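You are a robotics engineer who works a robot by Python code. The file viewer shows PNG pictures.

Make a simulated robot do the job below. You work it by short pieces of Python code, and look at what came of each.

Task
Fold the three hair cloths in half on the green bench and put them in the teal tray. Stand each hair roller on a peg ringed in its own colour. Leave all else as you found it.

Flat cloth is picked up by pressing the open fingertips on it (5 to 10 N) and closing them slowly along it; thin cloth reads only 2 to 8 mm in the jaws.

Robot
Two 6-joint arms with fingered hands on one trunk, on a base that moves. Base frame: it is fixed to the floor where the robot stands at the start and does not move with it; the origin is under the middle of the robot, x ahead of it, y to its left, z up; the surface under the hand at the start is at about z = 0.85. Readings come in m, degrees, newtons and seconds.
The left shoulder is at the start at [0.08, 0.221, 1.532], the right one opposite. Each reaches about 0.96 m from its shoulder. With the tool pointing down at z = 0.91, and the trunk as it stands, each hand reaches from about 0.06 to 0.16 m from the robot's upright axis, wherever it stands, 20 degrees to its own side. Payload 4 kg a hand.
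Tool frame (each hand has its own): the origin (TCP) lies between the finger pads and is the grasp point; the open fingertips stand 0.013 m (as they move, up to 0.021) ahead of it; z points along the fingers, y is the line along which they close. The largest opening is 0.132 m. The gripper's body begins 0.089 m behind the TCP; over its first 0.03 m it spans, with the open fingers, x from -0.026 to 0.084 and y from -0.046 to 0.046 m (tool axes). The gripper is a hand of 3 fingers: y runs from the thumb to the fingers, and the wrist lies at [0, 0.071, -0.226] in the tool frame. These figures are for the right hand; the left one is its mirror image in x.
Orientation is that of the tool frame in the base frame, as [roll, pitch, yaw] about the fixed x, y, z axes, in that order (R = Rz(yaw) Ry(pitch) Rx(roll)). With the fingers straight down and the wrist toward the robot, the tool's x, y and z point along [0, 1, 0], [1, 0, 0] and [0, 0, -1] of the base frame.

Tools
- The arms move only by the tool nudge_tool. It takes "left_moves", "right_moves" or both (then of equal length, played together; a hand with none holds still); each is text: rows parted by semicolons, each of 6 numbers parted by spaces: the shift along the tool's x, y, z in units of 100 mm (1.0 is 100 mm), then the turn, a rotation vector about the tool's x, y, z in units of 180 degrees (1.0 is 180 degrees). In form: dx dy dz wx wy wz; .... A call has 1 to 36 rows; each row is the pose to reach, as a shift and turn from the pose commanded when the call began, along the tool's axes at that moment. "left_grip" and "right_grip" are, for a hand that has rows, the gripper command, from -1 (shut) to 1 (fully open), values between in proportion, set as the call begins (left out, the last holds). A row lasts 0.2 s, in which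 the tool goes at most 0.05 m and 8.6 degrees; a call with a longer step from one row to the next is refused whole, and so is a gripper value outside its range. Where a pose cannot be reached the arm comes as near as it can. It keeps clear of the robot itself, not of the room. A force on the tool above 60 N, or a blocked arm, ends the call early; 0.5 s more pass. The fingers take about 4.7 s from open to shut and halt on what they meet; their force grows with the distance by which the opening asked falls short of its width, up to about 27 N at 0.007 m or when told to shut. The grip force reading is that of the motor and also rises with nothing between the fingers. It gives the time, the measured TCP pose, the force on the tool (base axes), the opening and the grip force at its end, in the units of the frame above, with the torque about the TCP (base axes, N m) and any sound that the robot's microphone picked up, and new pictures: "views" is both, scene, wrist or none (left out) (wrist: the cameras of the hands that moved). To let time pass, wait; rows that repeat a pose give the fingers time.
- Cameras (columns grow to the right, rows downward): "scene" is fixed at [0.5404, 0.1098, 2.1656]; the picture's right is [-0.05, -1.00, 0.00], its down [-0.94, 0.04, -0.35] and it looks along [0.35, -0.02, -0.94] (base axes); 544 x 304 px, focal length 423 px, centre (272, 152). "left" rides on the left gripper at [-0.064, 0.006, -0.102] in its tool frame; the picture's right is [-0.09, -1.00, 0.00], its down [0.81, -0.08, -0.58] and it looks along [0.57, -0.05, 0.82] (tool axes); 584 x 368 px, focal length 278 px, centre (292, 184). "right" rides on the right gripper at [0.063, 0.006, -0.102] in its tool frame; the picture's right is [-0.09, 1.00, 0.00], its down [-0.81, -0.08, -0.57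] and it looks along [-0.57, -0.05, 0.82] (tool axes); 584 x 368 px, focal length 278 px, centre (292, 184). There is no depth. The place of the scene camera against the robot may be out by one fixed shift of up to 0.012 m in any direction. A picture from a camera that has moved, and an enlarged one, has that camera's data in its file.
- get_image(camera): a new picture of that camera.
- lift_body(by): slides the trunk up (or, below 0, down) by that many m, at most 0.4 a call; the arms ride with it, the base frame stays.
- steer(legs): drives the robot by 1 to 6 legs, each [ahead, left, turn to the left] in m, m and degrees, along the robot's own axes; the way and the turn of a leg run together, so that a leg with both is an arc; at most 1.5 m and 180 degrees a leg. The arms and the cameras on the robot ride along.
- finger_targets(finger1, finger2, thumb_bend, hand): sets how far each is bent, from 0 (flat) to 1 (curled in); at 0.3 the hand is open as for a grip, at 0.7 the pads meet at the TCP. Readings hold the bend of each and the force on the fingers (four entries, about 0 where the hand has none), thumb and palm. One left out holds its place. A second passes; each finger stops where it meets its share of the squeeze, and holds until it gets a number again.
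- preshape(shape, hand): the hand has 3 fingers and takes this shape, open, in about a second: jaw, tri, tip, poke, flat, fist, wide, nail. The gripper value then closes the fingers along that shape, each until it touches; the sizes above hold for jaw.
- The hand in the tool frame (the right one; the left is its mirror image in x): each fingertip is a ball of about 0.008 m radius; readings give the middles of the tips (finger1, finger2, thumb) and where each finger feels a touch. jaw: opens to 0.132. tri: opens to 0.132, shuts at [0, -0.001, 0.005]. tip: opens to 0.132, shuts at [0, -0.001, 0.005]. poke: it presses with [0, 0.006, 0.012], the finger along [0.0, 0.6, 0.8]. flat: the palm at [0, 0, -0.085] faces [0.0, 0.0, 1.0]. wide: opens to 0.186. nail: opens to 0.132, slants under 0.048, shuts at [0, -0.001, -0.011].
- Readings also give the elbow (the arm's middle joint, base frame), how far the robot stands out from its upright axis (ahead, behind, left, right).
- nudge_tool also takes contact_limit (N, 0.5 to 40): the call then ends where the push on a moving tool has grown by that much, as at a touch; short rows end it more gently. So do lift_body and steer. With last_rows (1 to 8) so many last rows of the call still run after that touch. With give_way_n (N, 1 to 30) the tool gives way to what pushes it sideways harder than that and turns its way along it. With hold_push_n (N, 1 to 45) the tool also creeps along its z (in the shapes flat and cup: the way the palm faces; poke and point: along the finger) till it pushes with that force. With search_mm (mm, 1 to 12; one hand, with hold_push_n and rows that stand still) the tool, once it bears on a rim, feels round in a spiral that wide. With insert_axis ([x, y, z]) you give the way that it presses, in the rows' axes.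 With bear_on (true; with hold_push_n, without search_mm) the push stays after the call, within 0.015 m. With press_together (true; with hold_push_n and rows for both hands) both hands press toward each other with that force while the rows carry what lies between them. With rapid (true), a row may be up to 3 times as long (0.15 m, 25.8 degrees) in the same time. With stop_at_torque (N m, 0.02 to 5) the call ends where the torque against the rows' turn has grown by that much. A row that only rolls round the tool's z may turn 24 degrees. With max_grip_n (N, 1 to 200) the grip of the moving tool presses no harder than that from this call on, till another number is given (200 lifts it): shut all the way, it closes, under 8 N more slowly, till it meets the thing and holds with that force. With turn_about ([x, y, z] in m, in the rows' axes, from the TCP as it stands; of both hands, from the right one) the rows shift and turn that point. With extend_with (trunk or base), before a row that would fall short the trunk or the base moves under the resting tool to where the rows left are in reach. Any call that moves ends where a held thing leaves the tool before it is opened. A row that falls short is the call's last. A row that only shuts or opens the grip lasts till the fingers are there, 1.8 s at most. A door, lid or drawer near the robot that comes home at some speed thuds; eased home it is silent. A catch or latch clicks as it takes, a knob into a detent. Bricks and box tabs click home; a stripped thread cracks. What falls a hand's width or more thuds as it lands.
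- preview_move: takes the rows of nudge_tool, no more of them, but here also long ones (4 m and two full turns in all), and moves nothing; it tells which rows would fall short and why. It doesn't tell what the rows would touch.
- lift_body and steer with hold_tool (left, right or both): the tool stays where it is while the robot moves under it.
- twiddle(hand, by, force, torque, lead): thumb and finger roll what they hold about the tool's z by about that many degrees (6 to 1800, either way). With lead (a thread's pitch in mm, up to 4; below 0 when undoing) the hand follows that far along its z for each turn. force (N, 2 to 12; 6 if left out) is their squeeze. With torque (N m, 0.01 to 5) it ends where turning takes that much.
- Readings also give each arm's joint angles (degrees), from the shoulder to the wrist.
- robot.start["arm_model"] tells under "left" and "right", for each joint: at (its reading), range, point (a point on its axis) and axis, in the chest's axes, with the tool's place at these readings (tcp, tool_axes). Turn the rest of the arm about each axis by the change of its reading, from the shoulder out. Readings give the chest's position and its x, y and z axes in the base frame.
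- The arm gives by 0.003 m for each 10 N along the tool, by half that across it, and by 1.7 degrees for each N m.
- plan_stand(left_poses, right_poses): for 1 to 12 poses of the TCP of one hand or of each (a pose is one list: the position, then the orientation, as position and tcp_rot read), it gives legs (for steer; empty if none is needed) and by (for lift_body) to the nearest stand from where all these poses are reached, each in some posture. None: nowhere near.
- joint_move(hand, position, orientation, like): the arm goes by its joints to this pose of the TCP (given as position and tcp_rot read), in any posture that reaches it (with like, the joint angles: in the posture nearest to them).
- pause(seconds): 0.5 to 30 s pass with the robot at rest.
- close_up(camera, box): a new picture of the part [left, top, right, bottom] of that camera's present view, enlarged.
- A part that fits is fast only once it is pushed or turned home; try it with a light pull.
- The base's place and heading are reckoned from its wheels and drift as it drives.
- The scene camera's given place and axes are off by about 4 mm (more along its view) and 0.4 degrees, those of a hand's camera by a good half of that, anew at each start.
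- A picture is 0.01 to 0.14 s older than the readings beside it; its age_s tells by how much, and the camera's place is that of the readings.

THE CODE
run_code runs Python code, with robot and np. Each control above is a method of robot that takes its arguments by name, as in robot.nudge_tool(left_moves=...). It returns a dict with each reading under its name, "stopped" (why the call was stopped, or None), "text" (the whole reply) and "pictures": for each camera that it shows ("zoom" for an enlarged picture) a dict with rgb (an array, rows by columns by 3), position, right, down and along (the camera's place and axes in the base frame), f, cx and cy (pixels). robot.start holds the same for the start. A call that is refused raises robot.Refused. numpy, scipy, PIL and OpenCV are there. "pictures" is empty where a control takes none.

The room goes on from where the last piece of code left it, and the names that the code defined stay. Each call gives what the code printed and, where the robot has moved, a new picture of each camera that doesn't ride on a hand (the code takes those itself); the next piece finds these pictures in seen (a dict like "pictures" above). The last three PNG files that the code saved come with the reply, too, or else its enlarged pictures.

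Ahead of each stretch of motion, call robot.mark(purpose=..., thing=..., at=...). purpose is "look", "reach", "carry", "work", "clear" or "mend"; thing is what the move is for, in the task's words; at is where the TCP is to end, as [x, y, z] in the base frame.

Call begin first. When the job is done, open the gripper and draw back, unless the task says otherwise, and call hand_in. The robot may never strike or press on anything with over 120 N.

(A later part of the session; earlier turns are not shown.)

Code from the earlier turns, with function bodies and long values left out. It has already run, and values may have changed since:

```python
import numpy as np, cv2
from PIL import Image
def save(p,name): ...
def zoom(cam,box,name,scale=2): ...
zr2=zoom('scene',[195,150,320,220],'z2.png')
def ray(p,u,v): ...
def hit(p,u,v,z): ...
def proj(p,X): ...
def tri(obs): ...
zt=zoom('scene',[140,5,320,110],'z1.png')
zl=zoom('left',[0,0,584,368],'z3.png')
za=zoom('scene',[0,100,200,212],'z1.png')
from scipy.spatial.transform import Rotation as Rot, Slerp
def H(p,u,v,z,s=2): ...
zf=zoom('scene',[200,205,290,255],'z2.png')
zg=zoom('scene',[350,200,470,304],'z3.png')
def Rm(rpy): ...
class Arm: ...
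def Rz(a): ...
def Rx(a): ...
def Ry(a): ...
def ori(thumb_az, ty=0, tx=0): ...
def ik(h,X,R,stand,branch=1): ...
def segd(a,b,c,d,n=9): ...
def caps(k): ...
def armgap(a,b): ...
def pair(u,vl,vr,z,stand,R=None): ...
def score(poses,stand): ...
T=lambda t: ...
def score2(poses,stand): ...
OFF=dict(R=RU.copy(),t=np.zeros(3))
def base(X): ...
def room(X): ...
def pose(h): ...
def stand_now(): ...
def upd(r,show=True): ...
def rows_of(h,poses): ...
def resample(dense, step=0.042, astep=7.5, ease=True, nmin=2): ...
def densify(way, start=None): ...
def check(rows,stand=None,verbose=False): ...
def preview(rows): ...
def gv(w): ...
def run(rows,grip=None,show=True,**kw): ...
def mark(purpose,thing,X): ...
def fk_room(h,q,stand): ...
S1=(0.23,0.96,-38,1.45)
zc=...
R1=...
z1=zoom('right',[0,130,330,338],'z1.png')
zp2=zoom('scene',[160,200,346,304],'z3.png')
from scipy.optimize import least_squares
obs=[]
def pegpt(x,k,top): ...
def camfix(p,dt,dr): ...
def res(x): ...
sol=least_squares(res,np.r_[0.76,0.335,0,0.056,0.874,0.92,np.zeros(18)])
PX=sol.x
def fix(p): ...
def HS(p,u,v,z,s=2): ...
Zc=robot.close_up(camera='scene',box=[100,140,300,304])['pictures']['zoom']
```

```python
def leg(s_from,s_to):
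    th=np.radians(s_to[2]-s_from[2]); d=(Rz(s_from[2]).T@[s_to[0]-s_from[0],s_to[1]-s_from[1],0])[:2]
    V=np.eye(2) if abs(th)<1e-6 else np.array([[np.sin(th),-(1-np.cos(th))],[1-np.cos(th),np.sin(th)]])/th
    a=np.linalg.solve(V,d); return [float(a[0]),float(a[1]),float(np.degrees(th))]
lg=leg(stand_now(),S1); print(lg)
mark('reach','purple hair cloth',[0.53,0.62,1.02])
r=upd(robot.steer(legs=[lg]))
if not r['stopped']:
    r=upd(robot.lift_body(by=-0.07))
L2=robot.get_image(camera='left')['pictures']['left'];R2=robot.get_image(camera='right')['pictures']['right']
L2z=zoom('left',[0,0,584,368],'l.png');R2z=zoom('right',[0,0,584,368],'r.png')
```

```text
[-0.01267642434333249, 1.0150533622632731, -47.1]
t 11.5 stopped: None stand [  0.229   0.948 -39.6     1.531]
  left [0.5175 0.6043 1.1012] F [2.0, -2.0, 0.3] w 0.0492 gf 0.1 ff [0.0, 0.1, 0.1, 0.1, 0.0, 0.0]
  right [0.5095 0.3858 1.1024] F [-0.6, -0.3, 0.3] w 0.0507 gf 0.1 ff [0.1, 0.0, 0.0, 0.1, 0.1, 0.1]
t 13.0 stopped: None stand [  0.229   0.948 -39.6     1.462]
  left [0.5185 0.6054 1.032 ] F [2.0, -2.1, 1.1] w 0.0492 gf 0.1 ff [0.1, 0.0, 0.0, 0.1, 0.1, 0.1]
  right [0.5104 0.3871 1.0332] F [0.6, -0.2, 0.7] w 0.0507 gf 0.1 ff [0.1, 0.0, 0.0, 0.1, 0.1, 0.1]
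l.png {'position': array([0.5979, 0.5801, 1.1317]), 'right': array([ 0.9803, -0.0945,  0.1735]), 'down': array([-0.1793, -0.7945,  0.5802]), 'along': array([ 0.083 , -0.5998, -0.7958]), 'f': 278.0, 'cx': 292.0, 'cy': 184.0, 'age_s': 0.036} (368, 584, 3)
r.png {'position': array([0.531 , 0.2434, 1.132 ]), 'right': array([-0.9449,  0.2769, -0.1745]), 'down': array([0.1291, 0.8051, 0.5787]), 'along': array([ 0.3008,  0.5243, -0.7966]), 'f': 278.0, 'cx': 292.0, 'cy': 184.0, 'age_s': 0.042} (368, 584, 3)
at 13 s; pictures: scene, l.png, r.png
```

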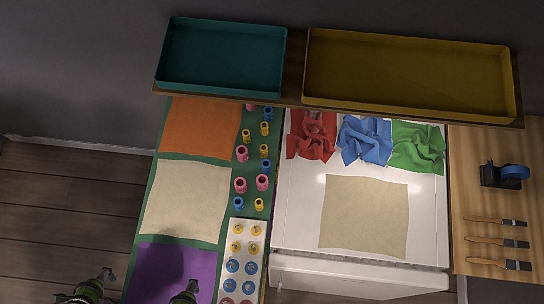

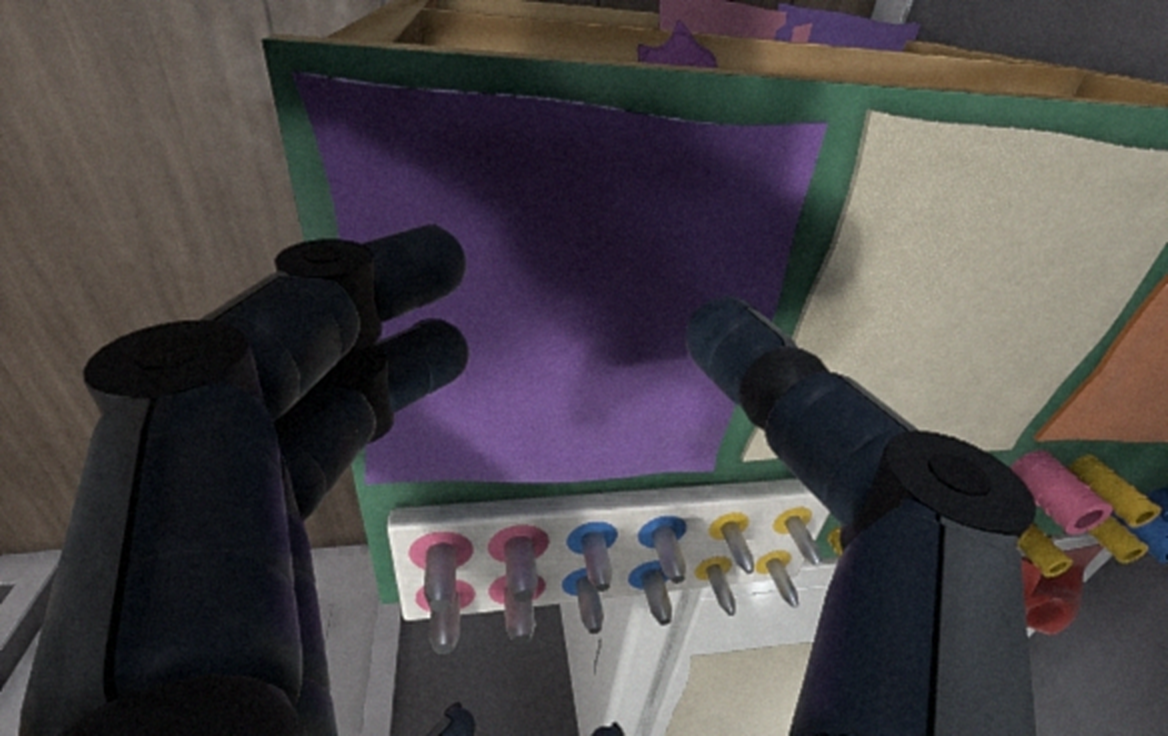

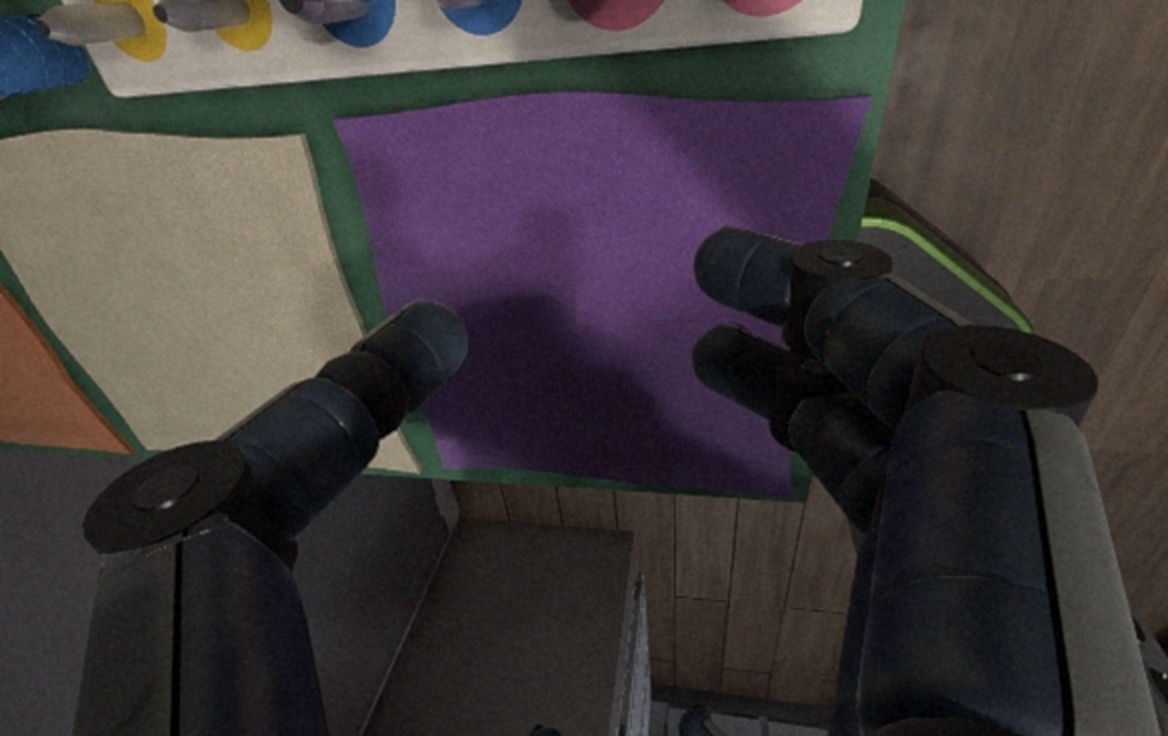

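```python
def register(pairs,apply=True):
    # pairs: (picture,(u,v) in 2x px, room point)
    a0=np.arctan2(OFF['R'][1,0],OFF['R'][0,0])
    def f(x):
        Rr=Rz(np.degrees(x[2])); return np.concatenate([proj(p,Rr@X+[x[0],x[1],0])*2-uv for p,uv,X in pairs])
    s=least_squares(f,[OFF['t'][0],OFF['t'][1],a0]); old=np.array(stand_now())
    if apply: OFF['R']=Rz(np.degrees(s.x[2])); OFF['t']=np.array([s.x[0],s.x[1],0])
    print('rms',np.sqrt((s.fun**2).mean()).round(2),'stand',old,'->',np.array(stand_now()))
def tri2(*o):
    X,e=tri([(p,uv[0]/2,uv[1]/2) for p,uv in o]); return room(X),np.abs(e).max()
prs=[(L2z,uv,pegpt(PX,k,0)) for k,uv in dict(a5=(441,550),a4=(519,543),a3=(591,537),a2=(662,530),a1=(728,526),a0=(792,521),b5=(445,596),b4=(517,589),b3=(585,583),b2=(650,577),b1=(714,571),b0=(774,564)).items()]
prs+=[(R2z,(42,27),pegpt(PX,'a0',1)),(R2z,(160,12),pegpt(PX,'a1',1))]
prs+=[(L2z,(826,123),np.array([0.6852,0.6323,0.853])),(L2z,(867,112),np.array([0.7079,0.6365,0.853])),(R2z,(335,120),np.array([0.6815,0.3835,0.853]))]
register(prs)
for a,b in [((295,73),(790,497)),((826,123),(441,468)),((714,470),(335,120)),((365,484),(870,97)),((263,39),(808,503)),((867,112),(421,473)),((743,460),(303,135))]:
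    print(tri2((L2z,a),(R2z,b)))
for uv in [(318,150),(335,230),(803,200),(785,270),(735,410)]: print('L edge',H(L2z,*uv,.853))
for uv in [(365,210),(385,310),(850,170),(832,235)]: print('R edge',H(R2z,*uv,.853))
print(pose('left'),pose('right'))
```

```text
rms 2.71 stand [  0.2287   0.9481 -39.6      1.4616] -> [  0.2293   0.9558 -38.342    1.4616]
(array([0.4347, 0.6397, 0.8581]), np.float64(1.2))
(array([0.6854, 0.632 , 0.8563]), np.float64(3.5))
(array([0.6796, 0.385 , 0.8577]), np.float64(1.1))
(array([0.4285, 0.3927, 0.8547]), np.float64(0.7))
(array([0.4223, 0.6505, 0.8524]), np.float64(0.5))
(array([0.7047, 0.6386, 0.857 ]), np.float64(2.5))
(array([0.7025, 0.3914, 0.8554]), np.float64(0.8))
L edge [0.436  0.6079 0.853 ]
L edge [0.4372 0.5701 0.853 ]
L edge [0.6843 0.5918 0.853 ]
L edge [0.687  0.5494 0.853 ]
L edge [0.6831 0.4406 0.853 ]
R edge [0.6838 0.4332 0.853 ]
R edge [0.6929 0.4975 0.853 ]
R edge [0.4317 0.4236 0.853 ]
R edge [0.4349 0.4551 0.853 ]
(array([0.5266, 0.6196, 1.032 ]), array([[-0.006 , -0.9845,  0.1754],
       [-1.    ,  0.0059, -0.001 ],
       [-0.    , -0.1754, -0.9845]])) (array([0.5233, 0.4011, 1.0332]), array([[-0.0077, -0.9845,  0.1754],
       [-1.    ,  0.0076, -0.0014],
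       [ 0.    , -0.1754, -0.9845]]))
at 13 s; pictures: none, as the robot has not moved
```

```python
def go(way,grip=None,step=0.042,astep=7.5,pre=True,**kw):
    rows=resample(densify(way),step=step,astep=astep)
    if pre:
        check(rows)
        t=robot.preview_move(**{h+'_moves':rows_of(h,L) for h,L in rows.items()})['text']
        if not t.startswith('every row'): print(t[:700]); raise RuntimeError('not in reach')
    return run(rows,grip,**kw)
def still(hands,n): return {h:[pose(h)]*n for h in hands}
BOTH=('left','right')
VL,VR=0.597,0.427
uc_=0.559
mark('reach','purple hair cloth',[uc_,VL,0.866])
go({'left':[([uc_-0.004,VL+0.003,0.93],T(0)),([uc_,VL,0.872],T(0))],'right':[([uc_-0.004,VR-0.003,0.93],T(0)),([uc_,VR,0.872],T(0))]})
r=run(still(BOTH,6),hold_push_n=7); print(r['text'])
```

```text
rows 6 limit margin 8.2 gap 0.026 reach 0.606 max dq 6
t 14.9 stopped: None stand [  0.229   0.956 -38.342   1.462]
  left [0.5584 0.5973 0.8712] F [1.1, -1.9, 0.6] w 0.0492 gf 0.1 ff [0.0, 0.1, 0.0, 0.1, 0.1, 0.0]
  right [0.5591 0.427  0.8715] F [0.7, 0.3, 0.8] w 0.0507 gf 0.0 ff [0.0, 0.0, 0.0, 0.0, 0.0, 0.1]
t 16.7 stopped: None stand [  0.229   0.956 -38.342   1.462]
  left [0.559  0.597  0.8666] F [1.1, 0.4, 7.7] w 0.0507 gf 0.0 ff [0.0, 0.0, 0.1, 0.0, 0.0, 0.1]
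  right [0.5591 0.4272 0.867 ] F [0.1, 1.0, 8.4] w 0.0489 gf 0.1 ff [0.1, 0.0, 0.1, 0.0, 0.0, 0.0]
time_s: 16.7
left_position: [0.6372, 0.4856, 0.8666]
left_tcp_rot: [179.9, 0.0, -100.5]
left_force: [1.1, 0.4, 7.7]
left_mean force: [0.95, -0.42, 4.74]
left_moment: [0.21, 0.23, -0.04]
left_width: 0.0507
left_grip_force: 0.0
left_shape: jaw
left_bend: [0.55, 0.55, 0.55]
left_finger forces: [0.0, 0.0, 0.1, 0.0, 0.0, 0.1]
left_fingertips: [[-0.0119, 0.0333, 0.0053], [0.0123, 0.033, 0.0038], [-0.0004, -0.0336, 0.0031]]
left_joint angles: [-45.0, 16.5, 0.0, 76.5, -39.6, -87.9, -97.0]
left_elbow: [0.591, 0.842, 1.113]
right_position: [0.6062, 0.3186, 0.867]
right_tcp_rot: [180.0, 0.0, -100.6]
right_force: [0.1, 1.0, 8.4]
right_mean force: [-0.06, 0.5, 4.59]
right_moment: [0.07, 0.26, 0.02]
right_width: 0.0489
right_grip_force: 0.1
right_shape: jaw
right_bend: [0.55, 0.55, 0.55]
right_finger forces: [0.1, 0.0, 0.1, 0.0, 0.0, 0.0]
right_fingertips: [[0.0122, 0.0329, 0.0045], [-0.0112, 0.0331, 0.0052], [-0.0003, -0.0344, 0.0044]]
right_joint angles: [4.6, 10.5, 0.0, 84.7, 28.4, -66.4, 132.4]
right_elbow: [0.3309, 0.609, 1.1]
left joints allow a turn about the tool's z of: [70.0, -50.0]
right joints allow a turn about the tool's z of: [30.0, -90.0]
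trunk travel left (down, up): [-0.714, 0.126]
robot x, y, heading: [0.3789, 0.8987, -48.9]
stands out: [0.65, 0.29, 0.32, 0.32]
chest position: [0.3819, 0.8982, 1.4617]
chest axes: [[0.659, -0.7521, -0.0008], [0.7521, 0.659, 0.0003], [0.0003, -0.0008, 1.0]]
at 17 s; pictures: scene
```

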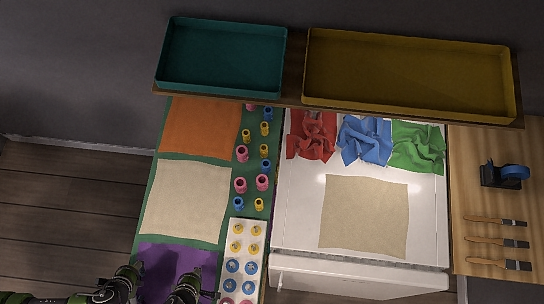

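```python
mark('work','purple hair cloth',[uc_,VL,0.866])
r=run(still(BOTH,10),grip={'left':0,'right':0},hold_push_n=7)
print(r['left_fingertips'],r['right_fingertips'])
def both_pics():
    return zoom('left',[0,0,584,368],'l.png'),zoom('right',[0,0,584,368],'r.png')
def zoom(cam,box,name,scale=2):
    p=robot.close_up(camera=cam,box=box)['pictures']['zoom']
    im=Image.fromarray(np.asarray(p['rgb']).astype('uint8'))
    im.resize((im.width*scale,im.height*scale),Image.LANCZOS).save(name)
    return p
Lz,Rz_=both_pics()
```

```text
t 21.9 stopped: None stand [  0.229   0.956 -38.342   1.462]
  left [0.5582 0.5959 0.866 ] F [1.6, -2.9, 7.5] w 0.0129 gf 26.7 ff [0.0, 0.0, 0.1, 0.0, 0.0, 0.2]
  right [0.5588 0.4268 0.8655] F [-1.3, 1.6, 6.9] w 0.0141 gf 26.7 ff [0.0, 0.0, 0.0, 0.1, 0.0, 0.0]
[[-0.0124, 0.0123, 0.0031], [0.0123, 0.0072, 0.0039], [-0.0001, -0.0082, -0.0003]] [[0.0121, 0.0124, 0.0036], [-0.0118, 0.0149, 0.0029], [0.0004, -0.003, -0.0011]]
at 22 s; pictures: scene, l.png, r.png
```

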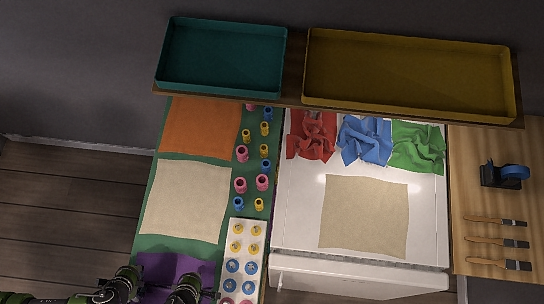

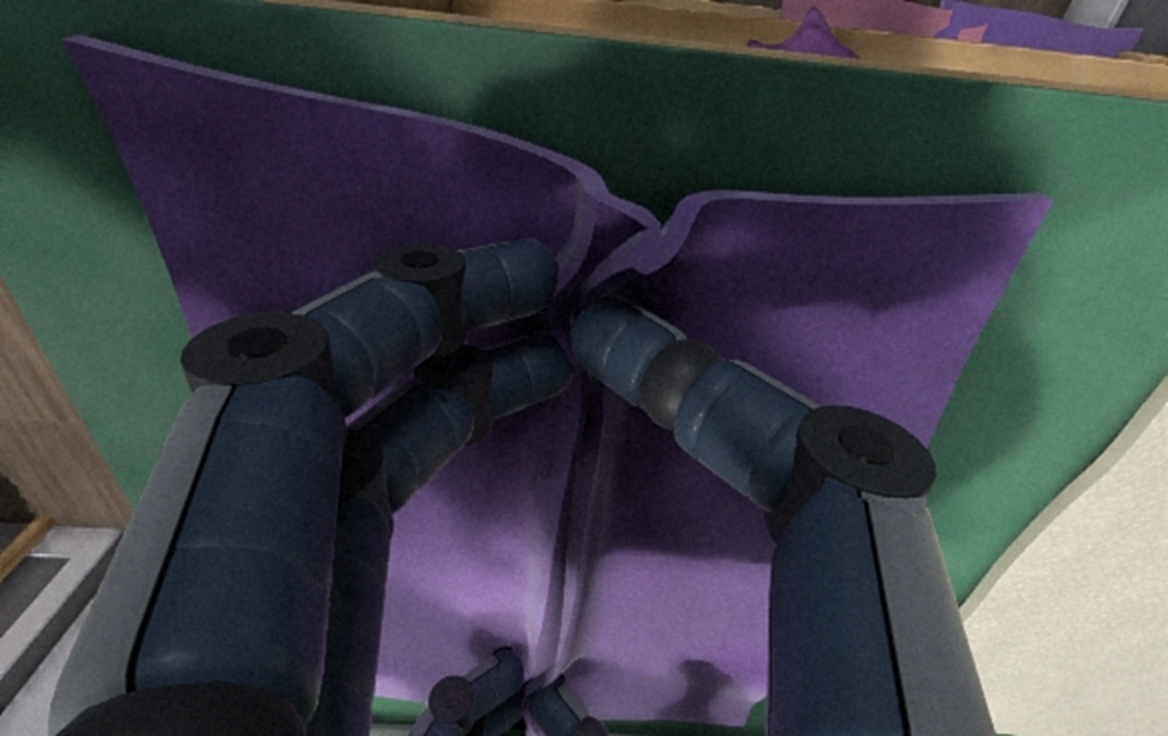

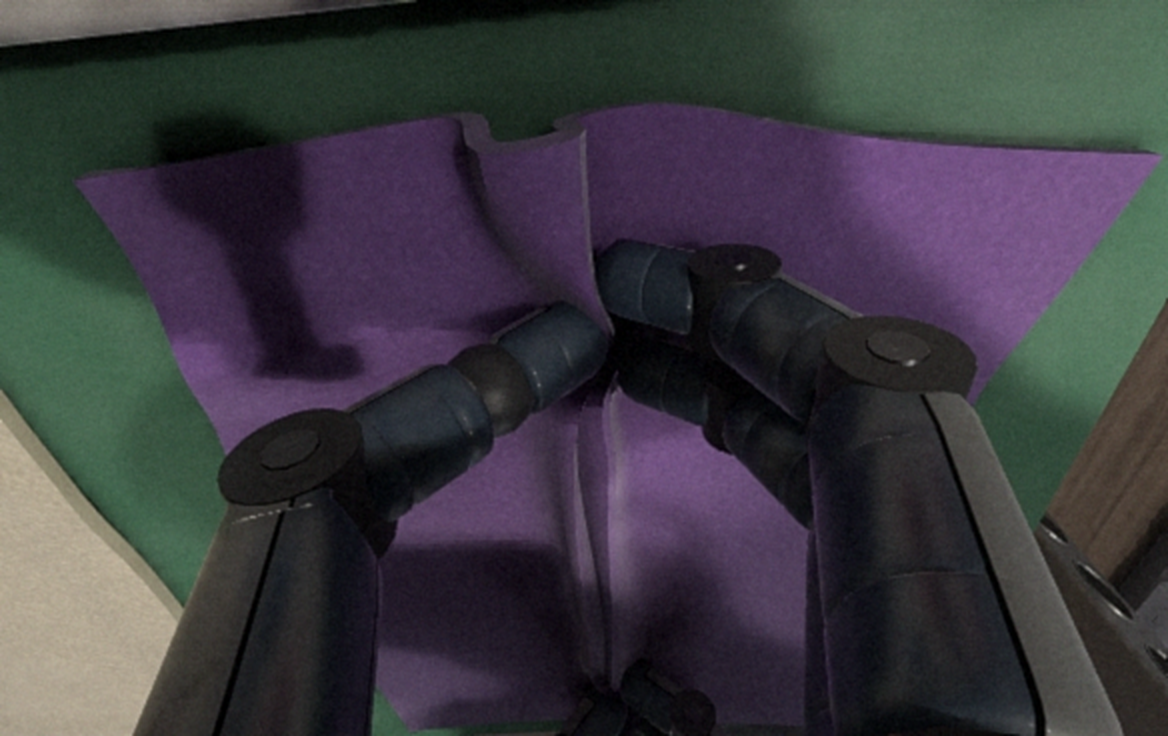

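```python
def two(u,z,t=0,vl=None,vr=None): return ([u,VL if vl is None else vl,z],T(t)),([u,VR if vr is None else vr,z],T(t))
def ways(*pts): return {'left':[p[0] for p in pts],'right':[p[1] for p in pts]}
mark('work','purple hair cloth',[0.54,VL,0.995])
r=go(ways(two(0.559,0.90),two(0.54,0.995,6)),step=0.02)
Lz,Rz_=both_pics()
```

```text
rows 8 limit margin 10.9 gap 0.024 reach 0.603 max dq 4
t 24.0 stopped: None stand [  0.229   0.956 -38.342   1.462]
  left [0.5407 0.597  0.9918] F [1.7, -4.7, -0.1] w 0.0108 gf 26.7 ff [0.0, 0.1, 0.0, 0.0, 0.1, 0.1]
  right [0.5399 0.4277 0.9912] F [1.5, 2.7, -0.6] w 0.0111 gf 27.5 ff [0.0, 0.1, 0.0, 0.0, 0.0, 0.1]
at 25 s; pictures: scene, l.png, r.png
```

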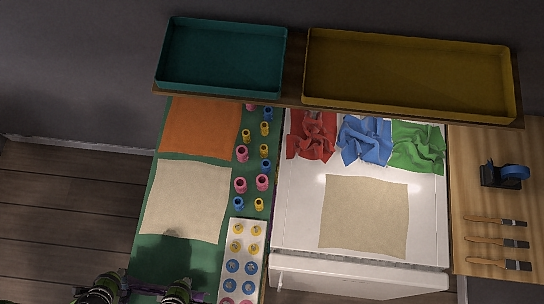

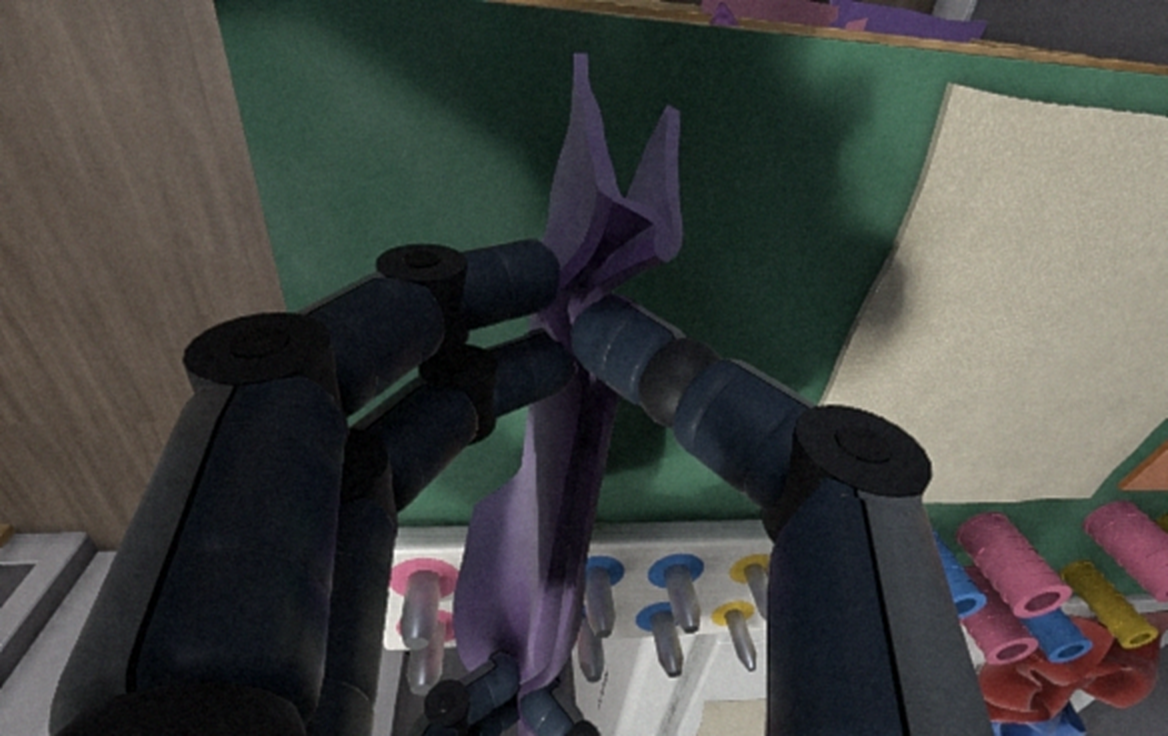

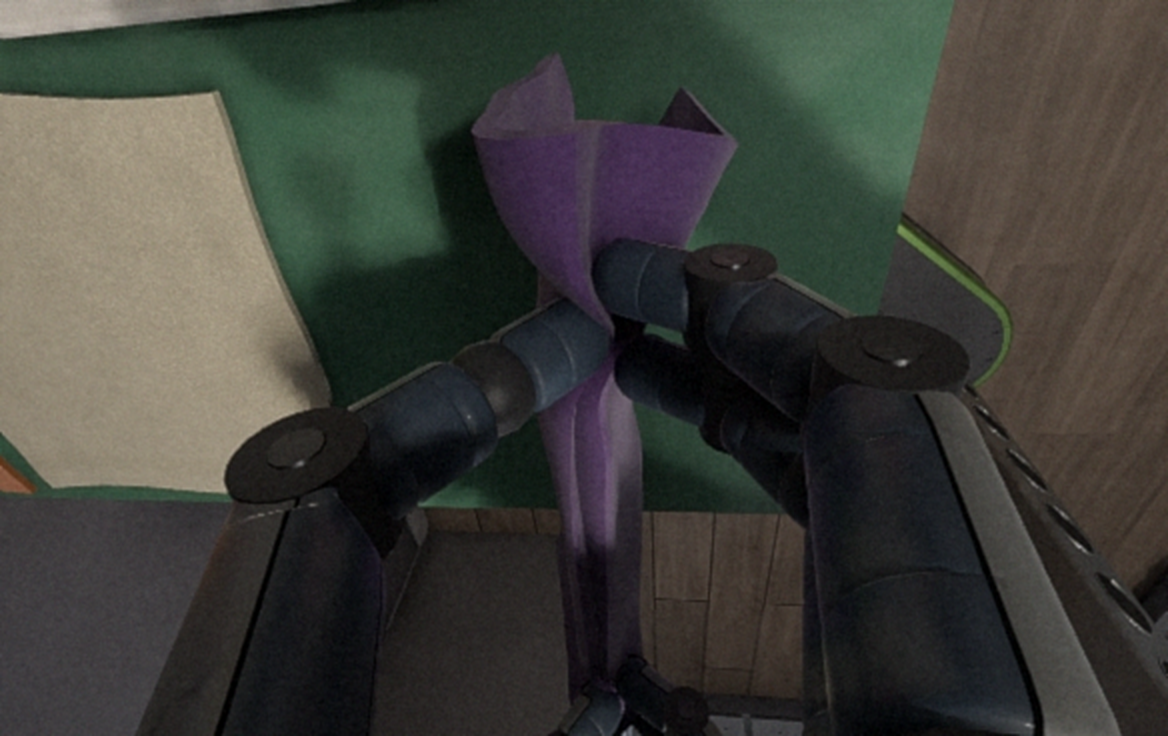

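```python
VL,VR=0.596,0.428
mark('work','purple hair cloth',[0.655,VL,0.874])
r=go(ways(two(0.548,0.965,6),two(0.59,0.918,4),two(0.635,0.884,1),two(0.655,0.874,0)),step=0.018)
Lz,Rz_=both_pics()
```

```text
rows 11 limit margin 12.3 gap 0.022 reach 0.637 max dq 5
t 27.3 stopped: None stand [  0.229   0.956 -38.342   1.462]
  left [0.6543 0.5963 0.8742] F [-0.6, -3.6, 2.0] w 0.0108 gf 27.0 ff [0.1, 0.0, 0.0, 0.0, 0.0, 0.0]
  right [0.6545 0.4276 0.8752] F [-0.7, 2.3, 1.3] w 0.0111 gf 27.4 ff [0.1, 0.0, 0.1, 0.0, 0.1, 0.0]
at 27 s; pictures: scene, l.png, r.png
```

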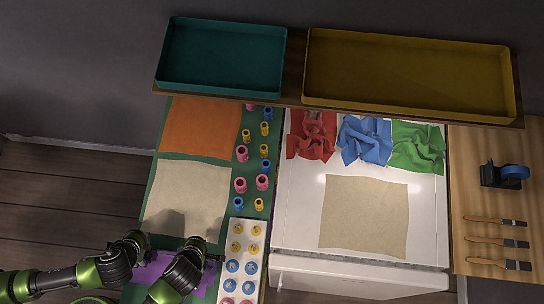

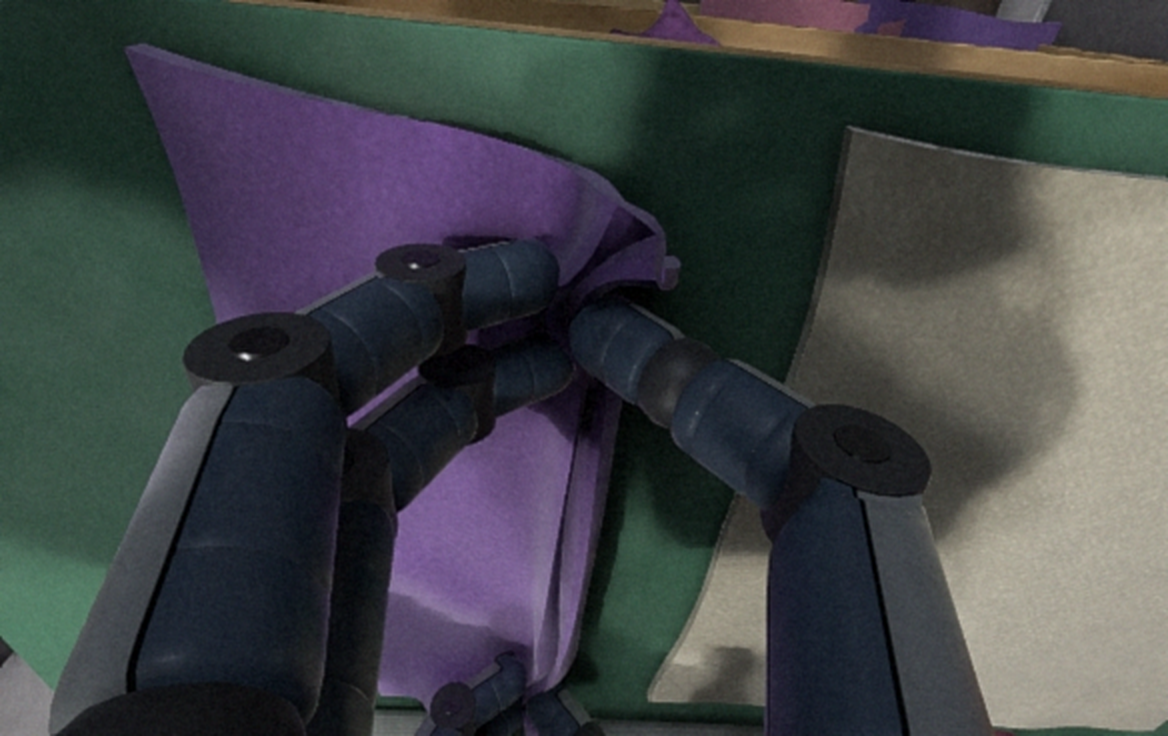

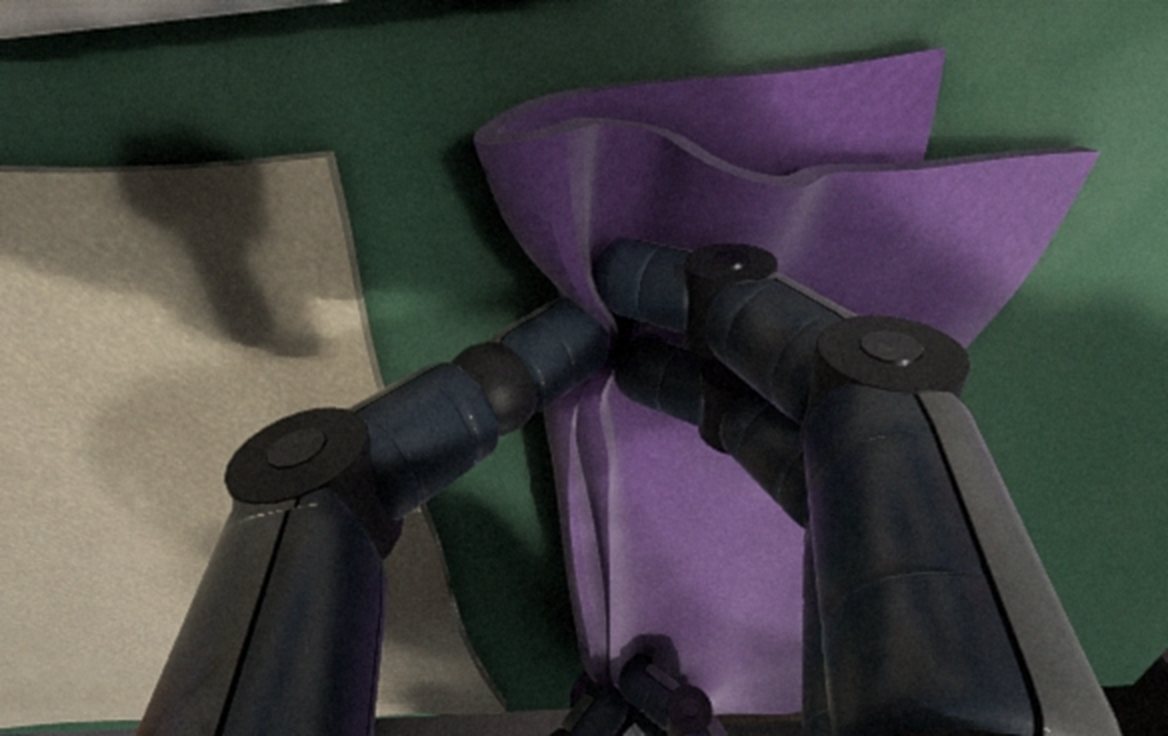

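```python
print(H(Rz_,1098,151,.858),H(Rz_,943,49,.854),H(Lz,128,45,.858))
mark('clear','purple hair cloth',[0.655,VL,0.93])
rows=resample(densify(ways(two(0.655,0.885),two(0.652,0.925))),step=0.012)
rows={h:[pose(h)]*3+rows[h] for h in rows}
r=run(rows,grip={'left':0.045,'right':0.045})
Lz,Rz_=both_pics()
```

```text
[0.5457 0.4044 0.858 ] [0.5803 0.3832 0.854 ] [0.565  0.6415 0.858 ]
t 30.3 stopped: None stand [  0.229   0.956 -38.342   1.462]
  left [0.6525 0.5963 0.9244] F [1.2, -1.4, -0.7] w 0.0438 gf 0.0 ff [0.0, 0.0, 0.0, 0.1, 0.0, 0.0]
  right [0.6527 0.4276 0.9242] F [0.1, -0.5, 0.3] w 0.0456 gf 0.1 ff [0.0, 0.0, 0.0, 0.0, 0.0, 0.1]
at 30 s; pictures: scene, l.png, r.png
```

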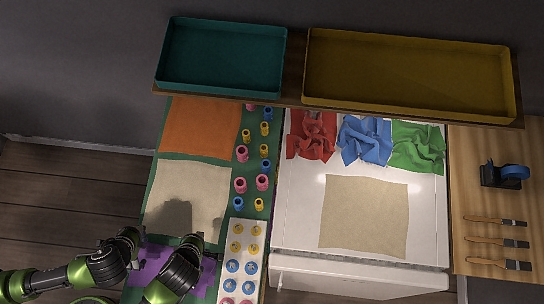

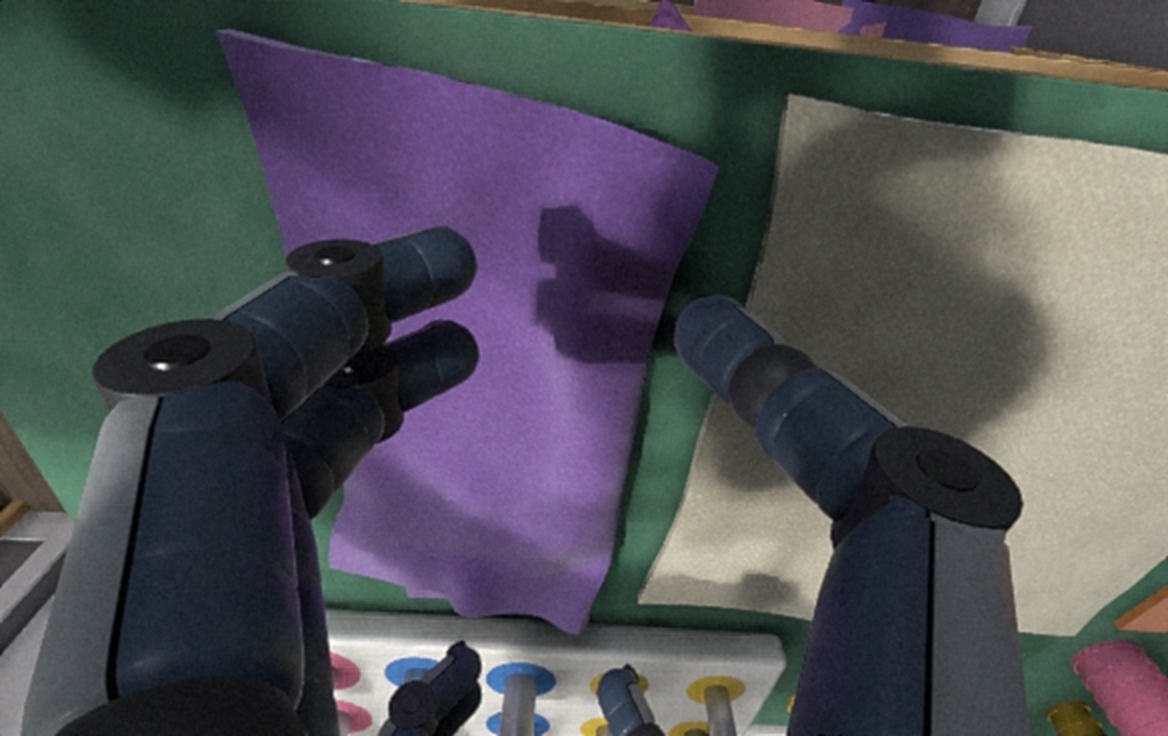

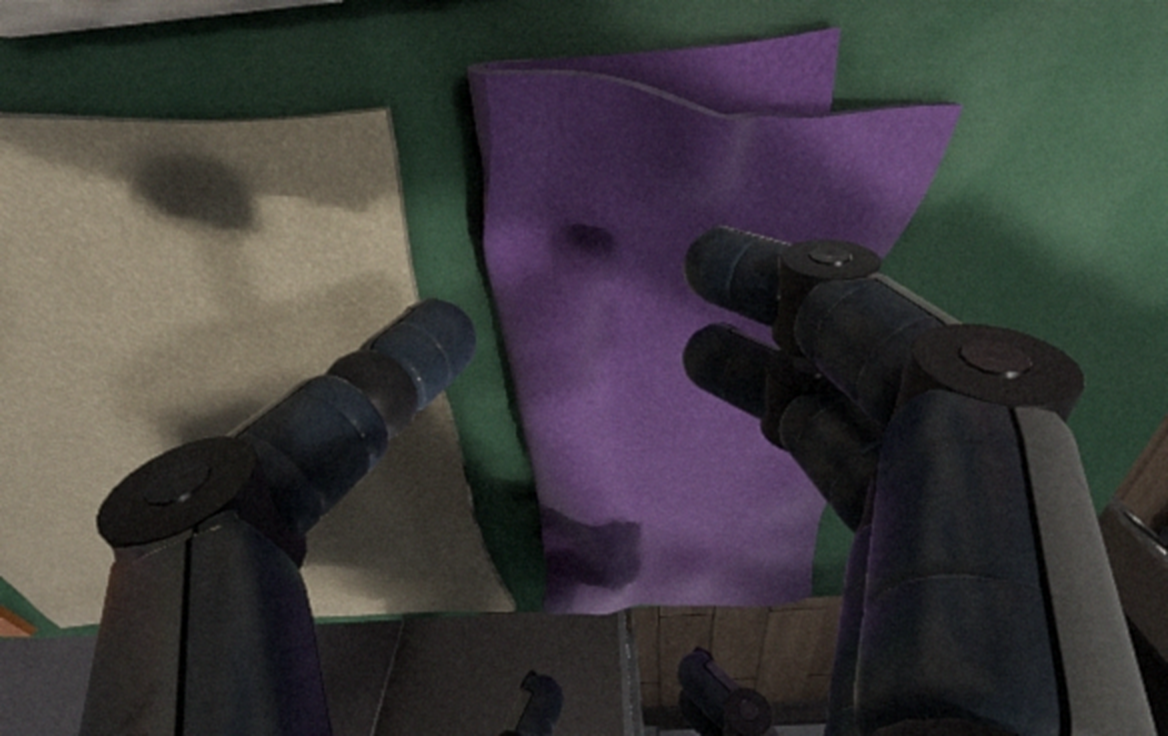

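```python
for n,a,b in [('top near',(220,31),(812,598)),('fold near',(717,167),(546,612)),('fold far',(582,633),(469,67)),('top far',(330,567),(961,104)),('bot far',(406,597),(838,28))]:
    print(n,tri2((Lz,a),(Rz_,b)))
for uv in [(685,250),(660,320),(640,400),(620,500)]: print('L fold',H(Lz,*uv,.858))
for uv in [(483,170),(485,245),(505,340),(530,460)]: print('R fold',H(Rz_,*uv,.859))
for uv in [(755,290),(712,410)]: print('beige',H(Lz,*uv,.853))
for uv in [(405,215),(415,290)]: print('beige',H(Rz_,*uv,.853))
```

```text
top near (array([0.5532, 0.6389, 0.8592]), np.float64(0.5))
fold near (array([0.6877, 0.6204, 0.8701]), np.float64(2.3))
fold far (array([0.6743, 0.3813, 0.8688]), np.float64(4.5))
top far (array([0.5425, 0.4049, 0.8541]), np.float64(0.5))
bot far (array([0.5794, 0.3829, 0.8542]), np.float64(2.4))
L fold [0.6854 0.5909 0.858 ]
L fold [0.6819 0.5645 0.858 ]
L fold [0.6804 0.5287 0.858 ]
L fold [0.6803 0.472  0.858 ]
R fold [0.68  0.409 0.859]
R fold [0.684 0.432 0.859]
R fold [0.6839 0.4678 0.859 ]
R fold [0.6838 0.5271 0.859 ]
beige [0.7137 0.5767 0.853 ]
beige [0.7111 0.5226 0.853 ]
beige [0.7087 0.4221 0.853 ]
beige [0.7126 0.4484 0.853 ]
at 30 s; pictures: none, as the robot has not moved
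```

```python
VL,VR=0.587,0.419
mark('reach','folded purple hair cloth',[0.670,VL,0.868])
r=go(ways(two(0.668,0.895,-4),two(0.670,0.875,-5)),grip={'left':0.035,'right':0.035},step=0.02)
r=run(still(BOTH,6),hold_push_n=6)
Lz,Rz_=both_pics()
```

```text
rows 5 limit margin 28.3 gap 0.038 reach 0.662 max dq 5
t 31.9 stopped: None stand [  0.229   0.956 -38.342   1.462]
  left [0.6698 0.5871 0.8746] F [1.2, -1.5, 1.2] w 0.036 gf 0.1 ff [0.1, 0.0, 0.1, 0.0, 0.0, 0.0]
  right [0.6703 0.4186 0.8754] F [-0.1, 0.6, 0.9] w 0.0348 gf 0.1 ff [0.1, 0.0, 0.1, 0.0, 0.1, 0.1]
t 33.3 stopped: None stand [  0.229   0.956 -38.342   1.462]
  left [0.6697 0.587  0.8695] F [1.5, -1.2, 2.3] w 0.036 gf 0.0 ff [0.0, 0.0, 0.1, 0.1, 0.0, 0.0]
  right [0.6694 0.4192 0.8684] F [0.0, 0.1, 3.2] w 0.0351 gf 0.0 ff [0.0, 0.1, 0.0, 0.1, 0.0, 0.1]
at 33 s; pictures: scene, l.png, r.png
```

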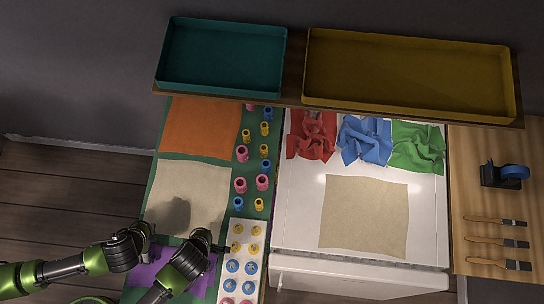

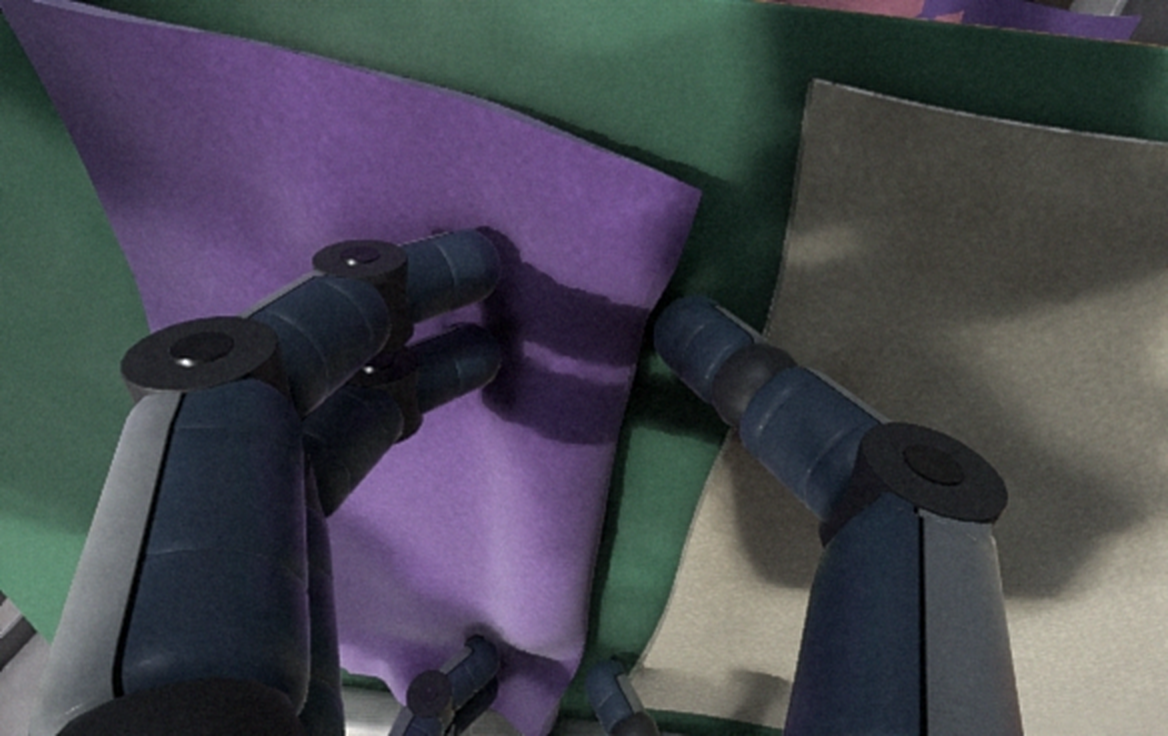

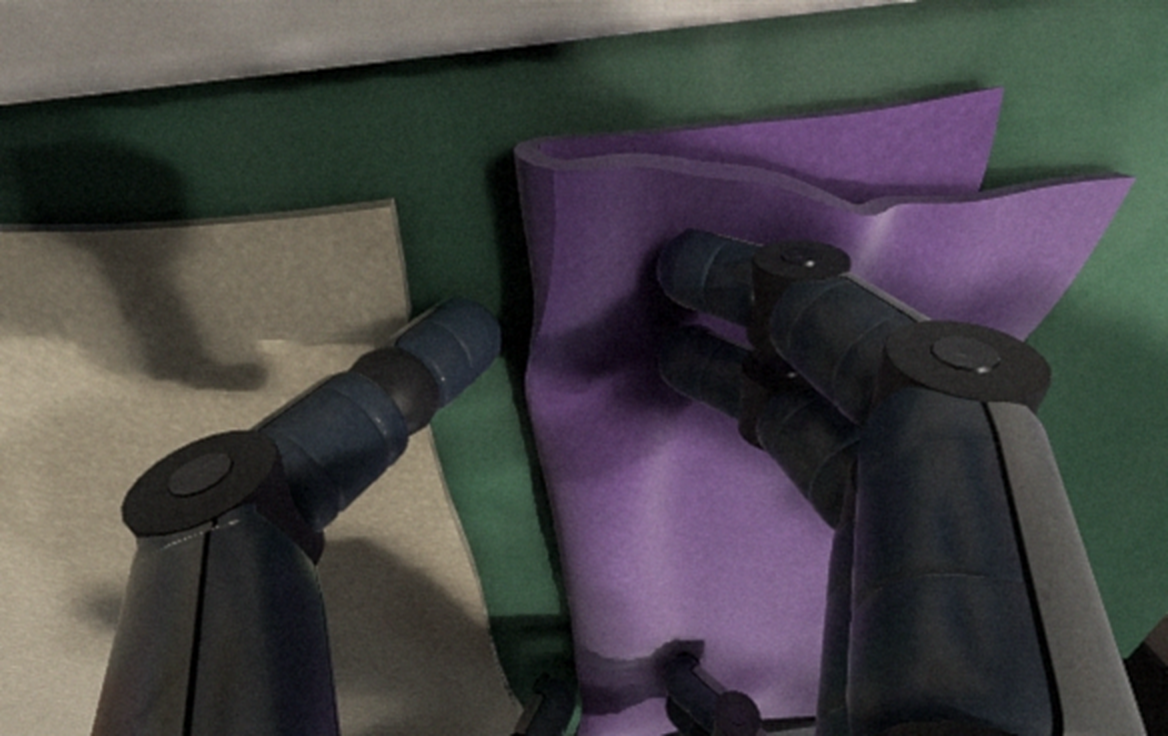

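```python
r=run(still(BOTH,4),hold_push_n=6)
mark('carry','folded purple hair cloth',[0.64,VL,1.03])
r=run(still(BOTH,7),grip={'left':0,'right':0},hold_push_n=6)
print(r['left_fingertips'],r['right_fingertips'])
Lz,Rz_=both_pics()
```

```text
t 34.6 stopped: None stand [  0.229   0.956 -38.342   1.462]
  left [0.6693 0.587  0.8681] F [2.0, -0.7, 4.7] w 0.0357 gf 0.0 ff [0.0, 0.0, 0.1, 0.0, 0.0, 0.1]
  right [0.6697 0.4193 0.8671] F [0.1, -0.5, 5.2] w 0.0357 gf 0.0 ff [0.0, 0.1, 0.1, 0.0, 0.1, 0.1]
t 38.1 stopped: None stand [  0.229   0.956 -38.342   1.462]
  left [0.669  0.5863 0.8681] F [0.1, -0.3, 5.9] w 0.0075 gf 26.8 ff [0.1, 0.0, 0.0, 0.1, 0.0, 0.0]
  right [0.6701 0.4189 0.8681] F [1.3, 0.6, 6.0] w 0.0084 gf 26.7 ff [0.1, 0.0, 0.1, 0.0, 0.0, 0.0]
[[-0.0124, 0.0191, 0.0042], [0.0115, 0.0161, 0.0044], [0.0003, -0.0016, 0.0016]] [[0.012, 0.0191, 0.0043], [-0.0115, 0.0165, 0.0044], [0.0001, 0.0, 0.0009]]
at 38 s; pictures: scene, l.png, r.png
```

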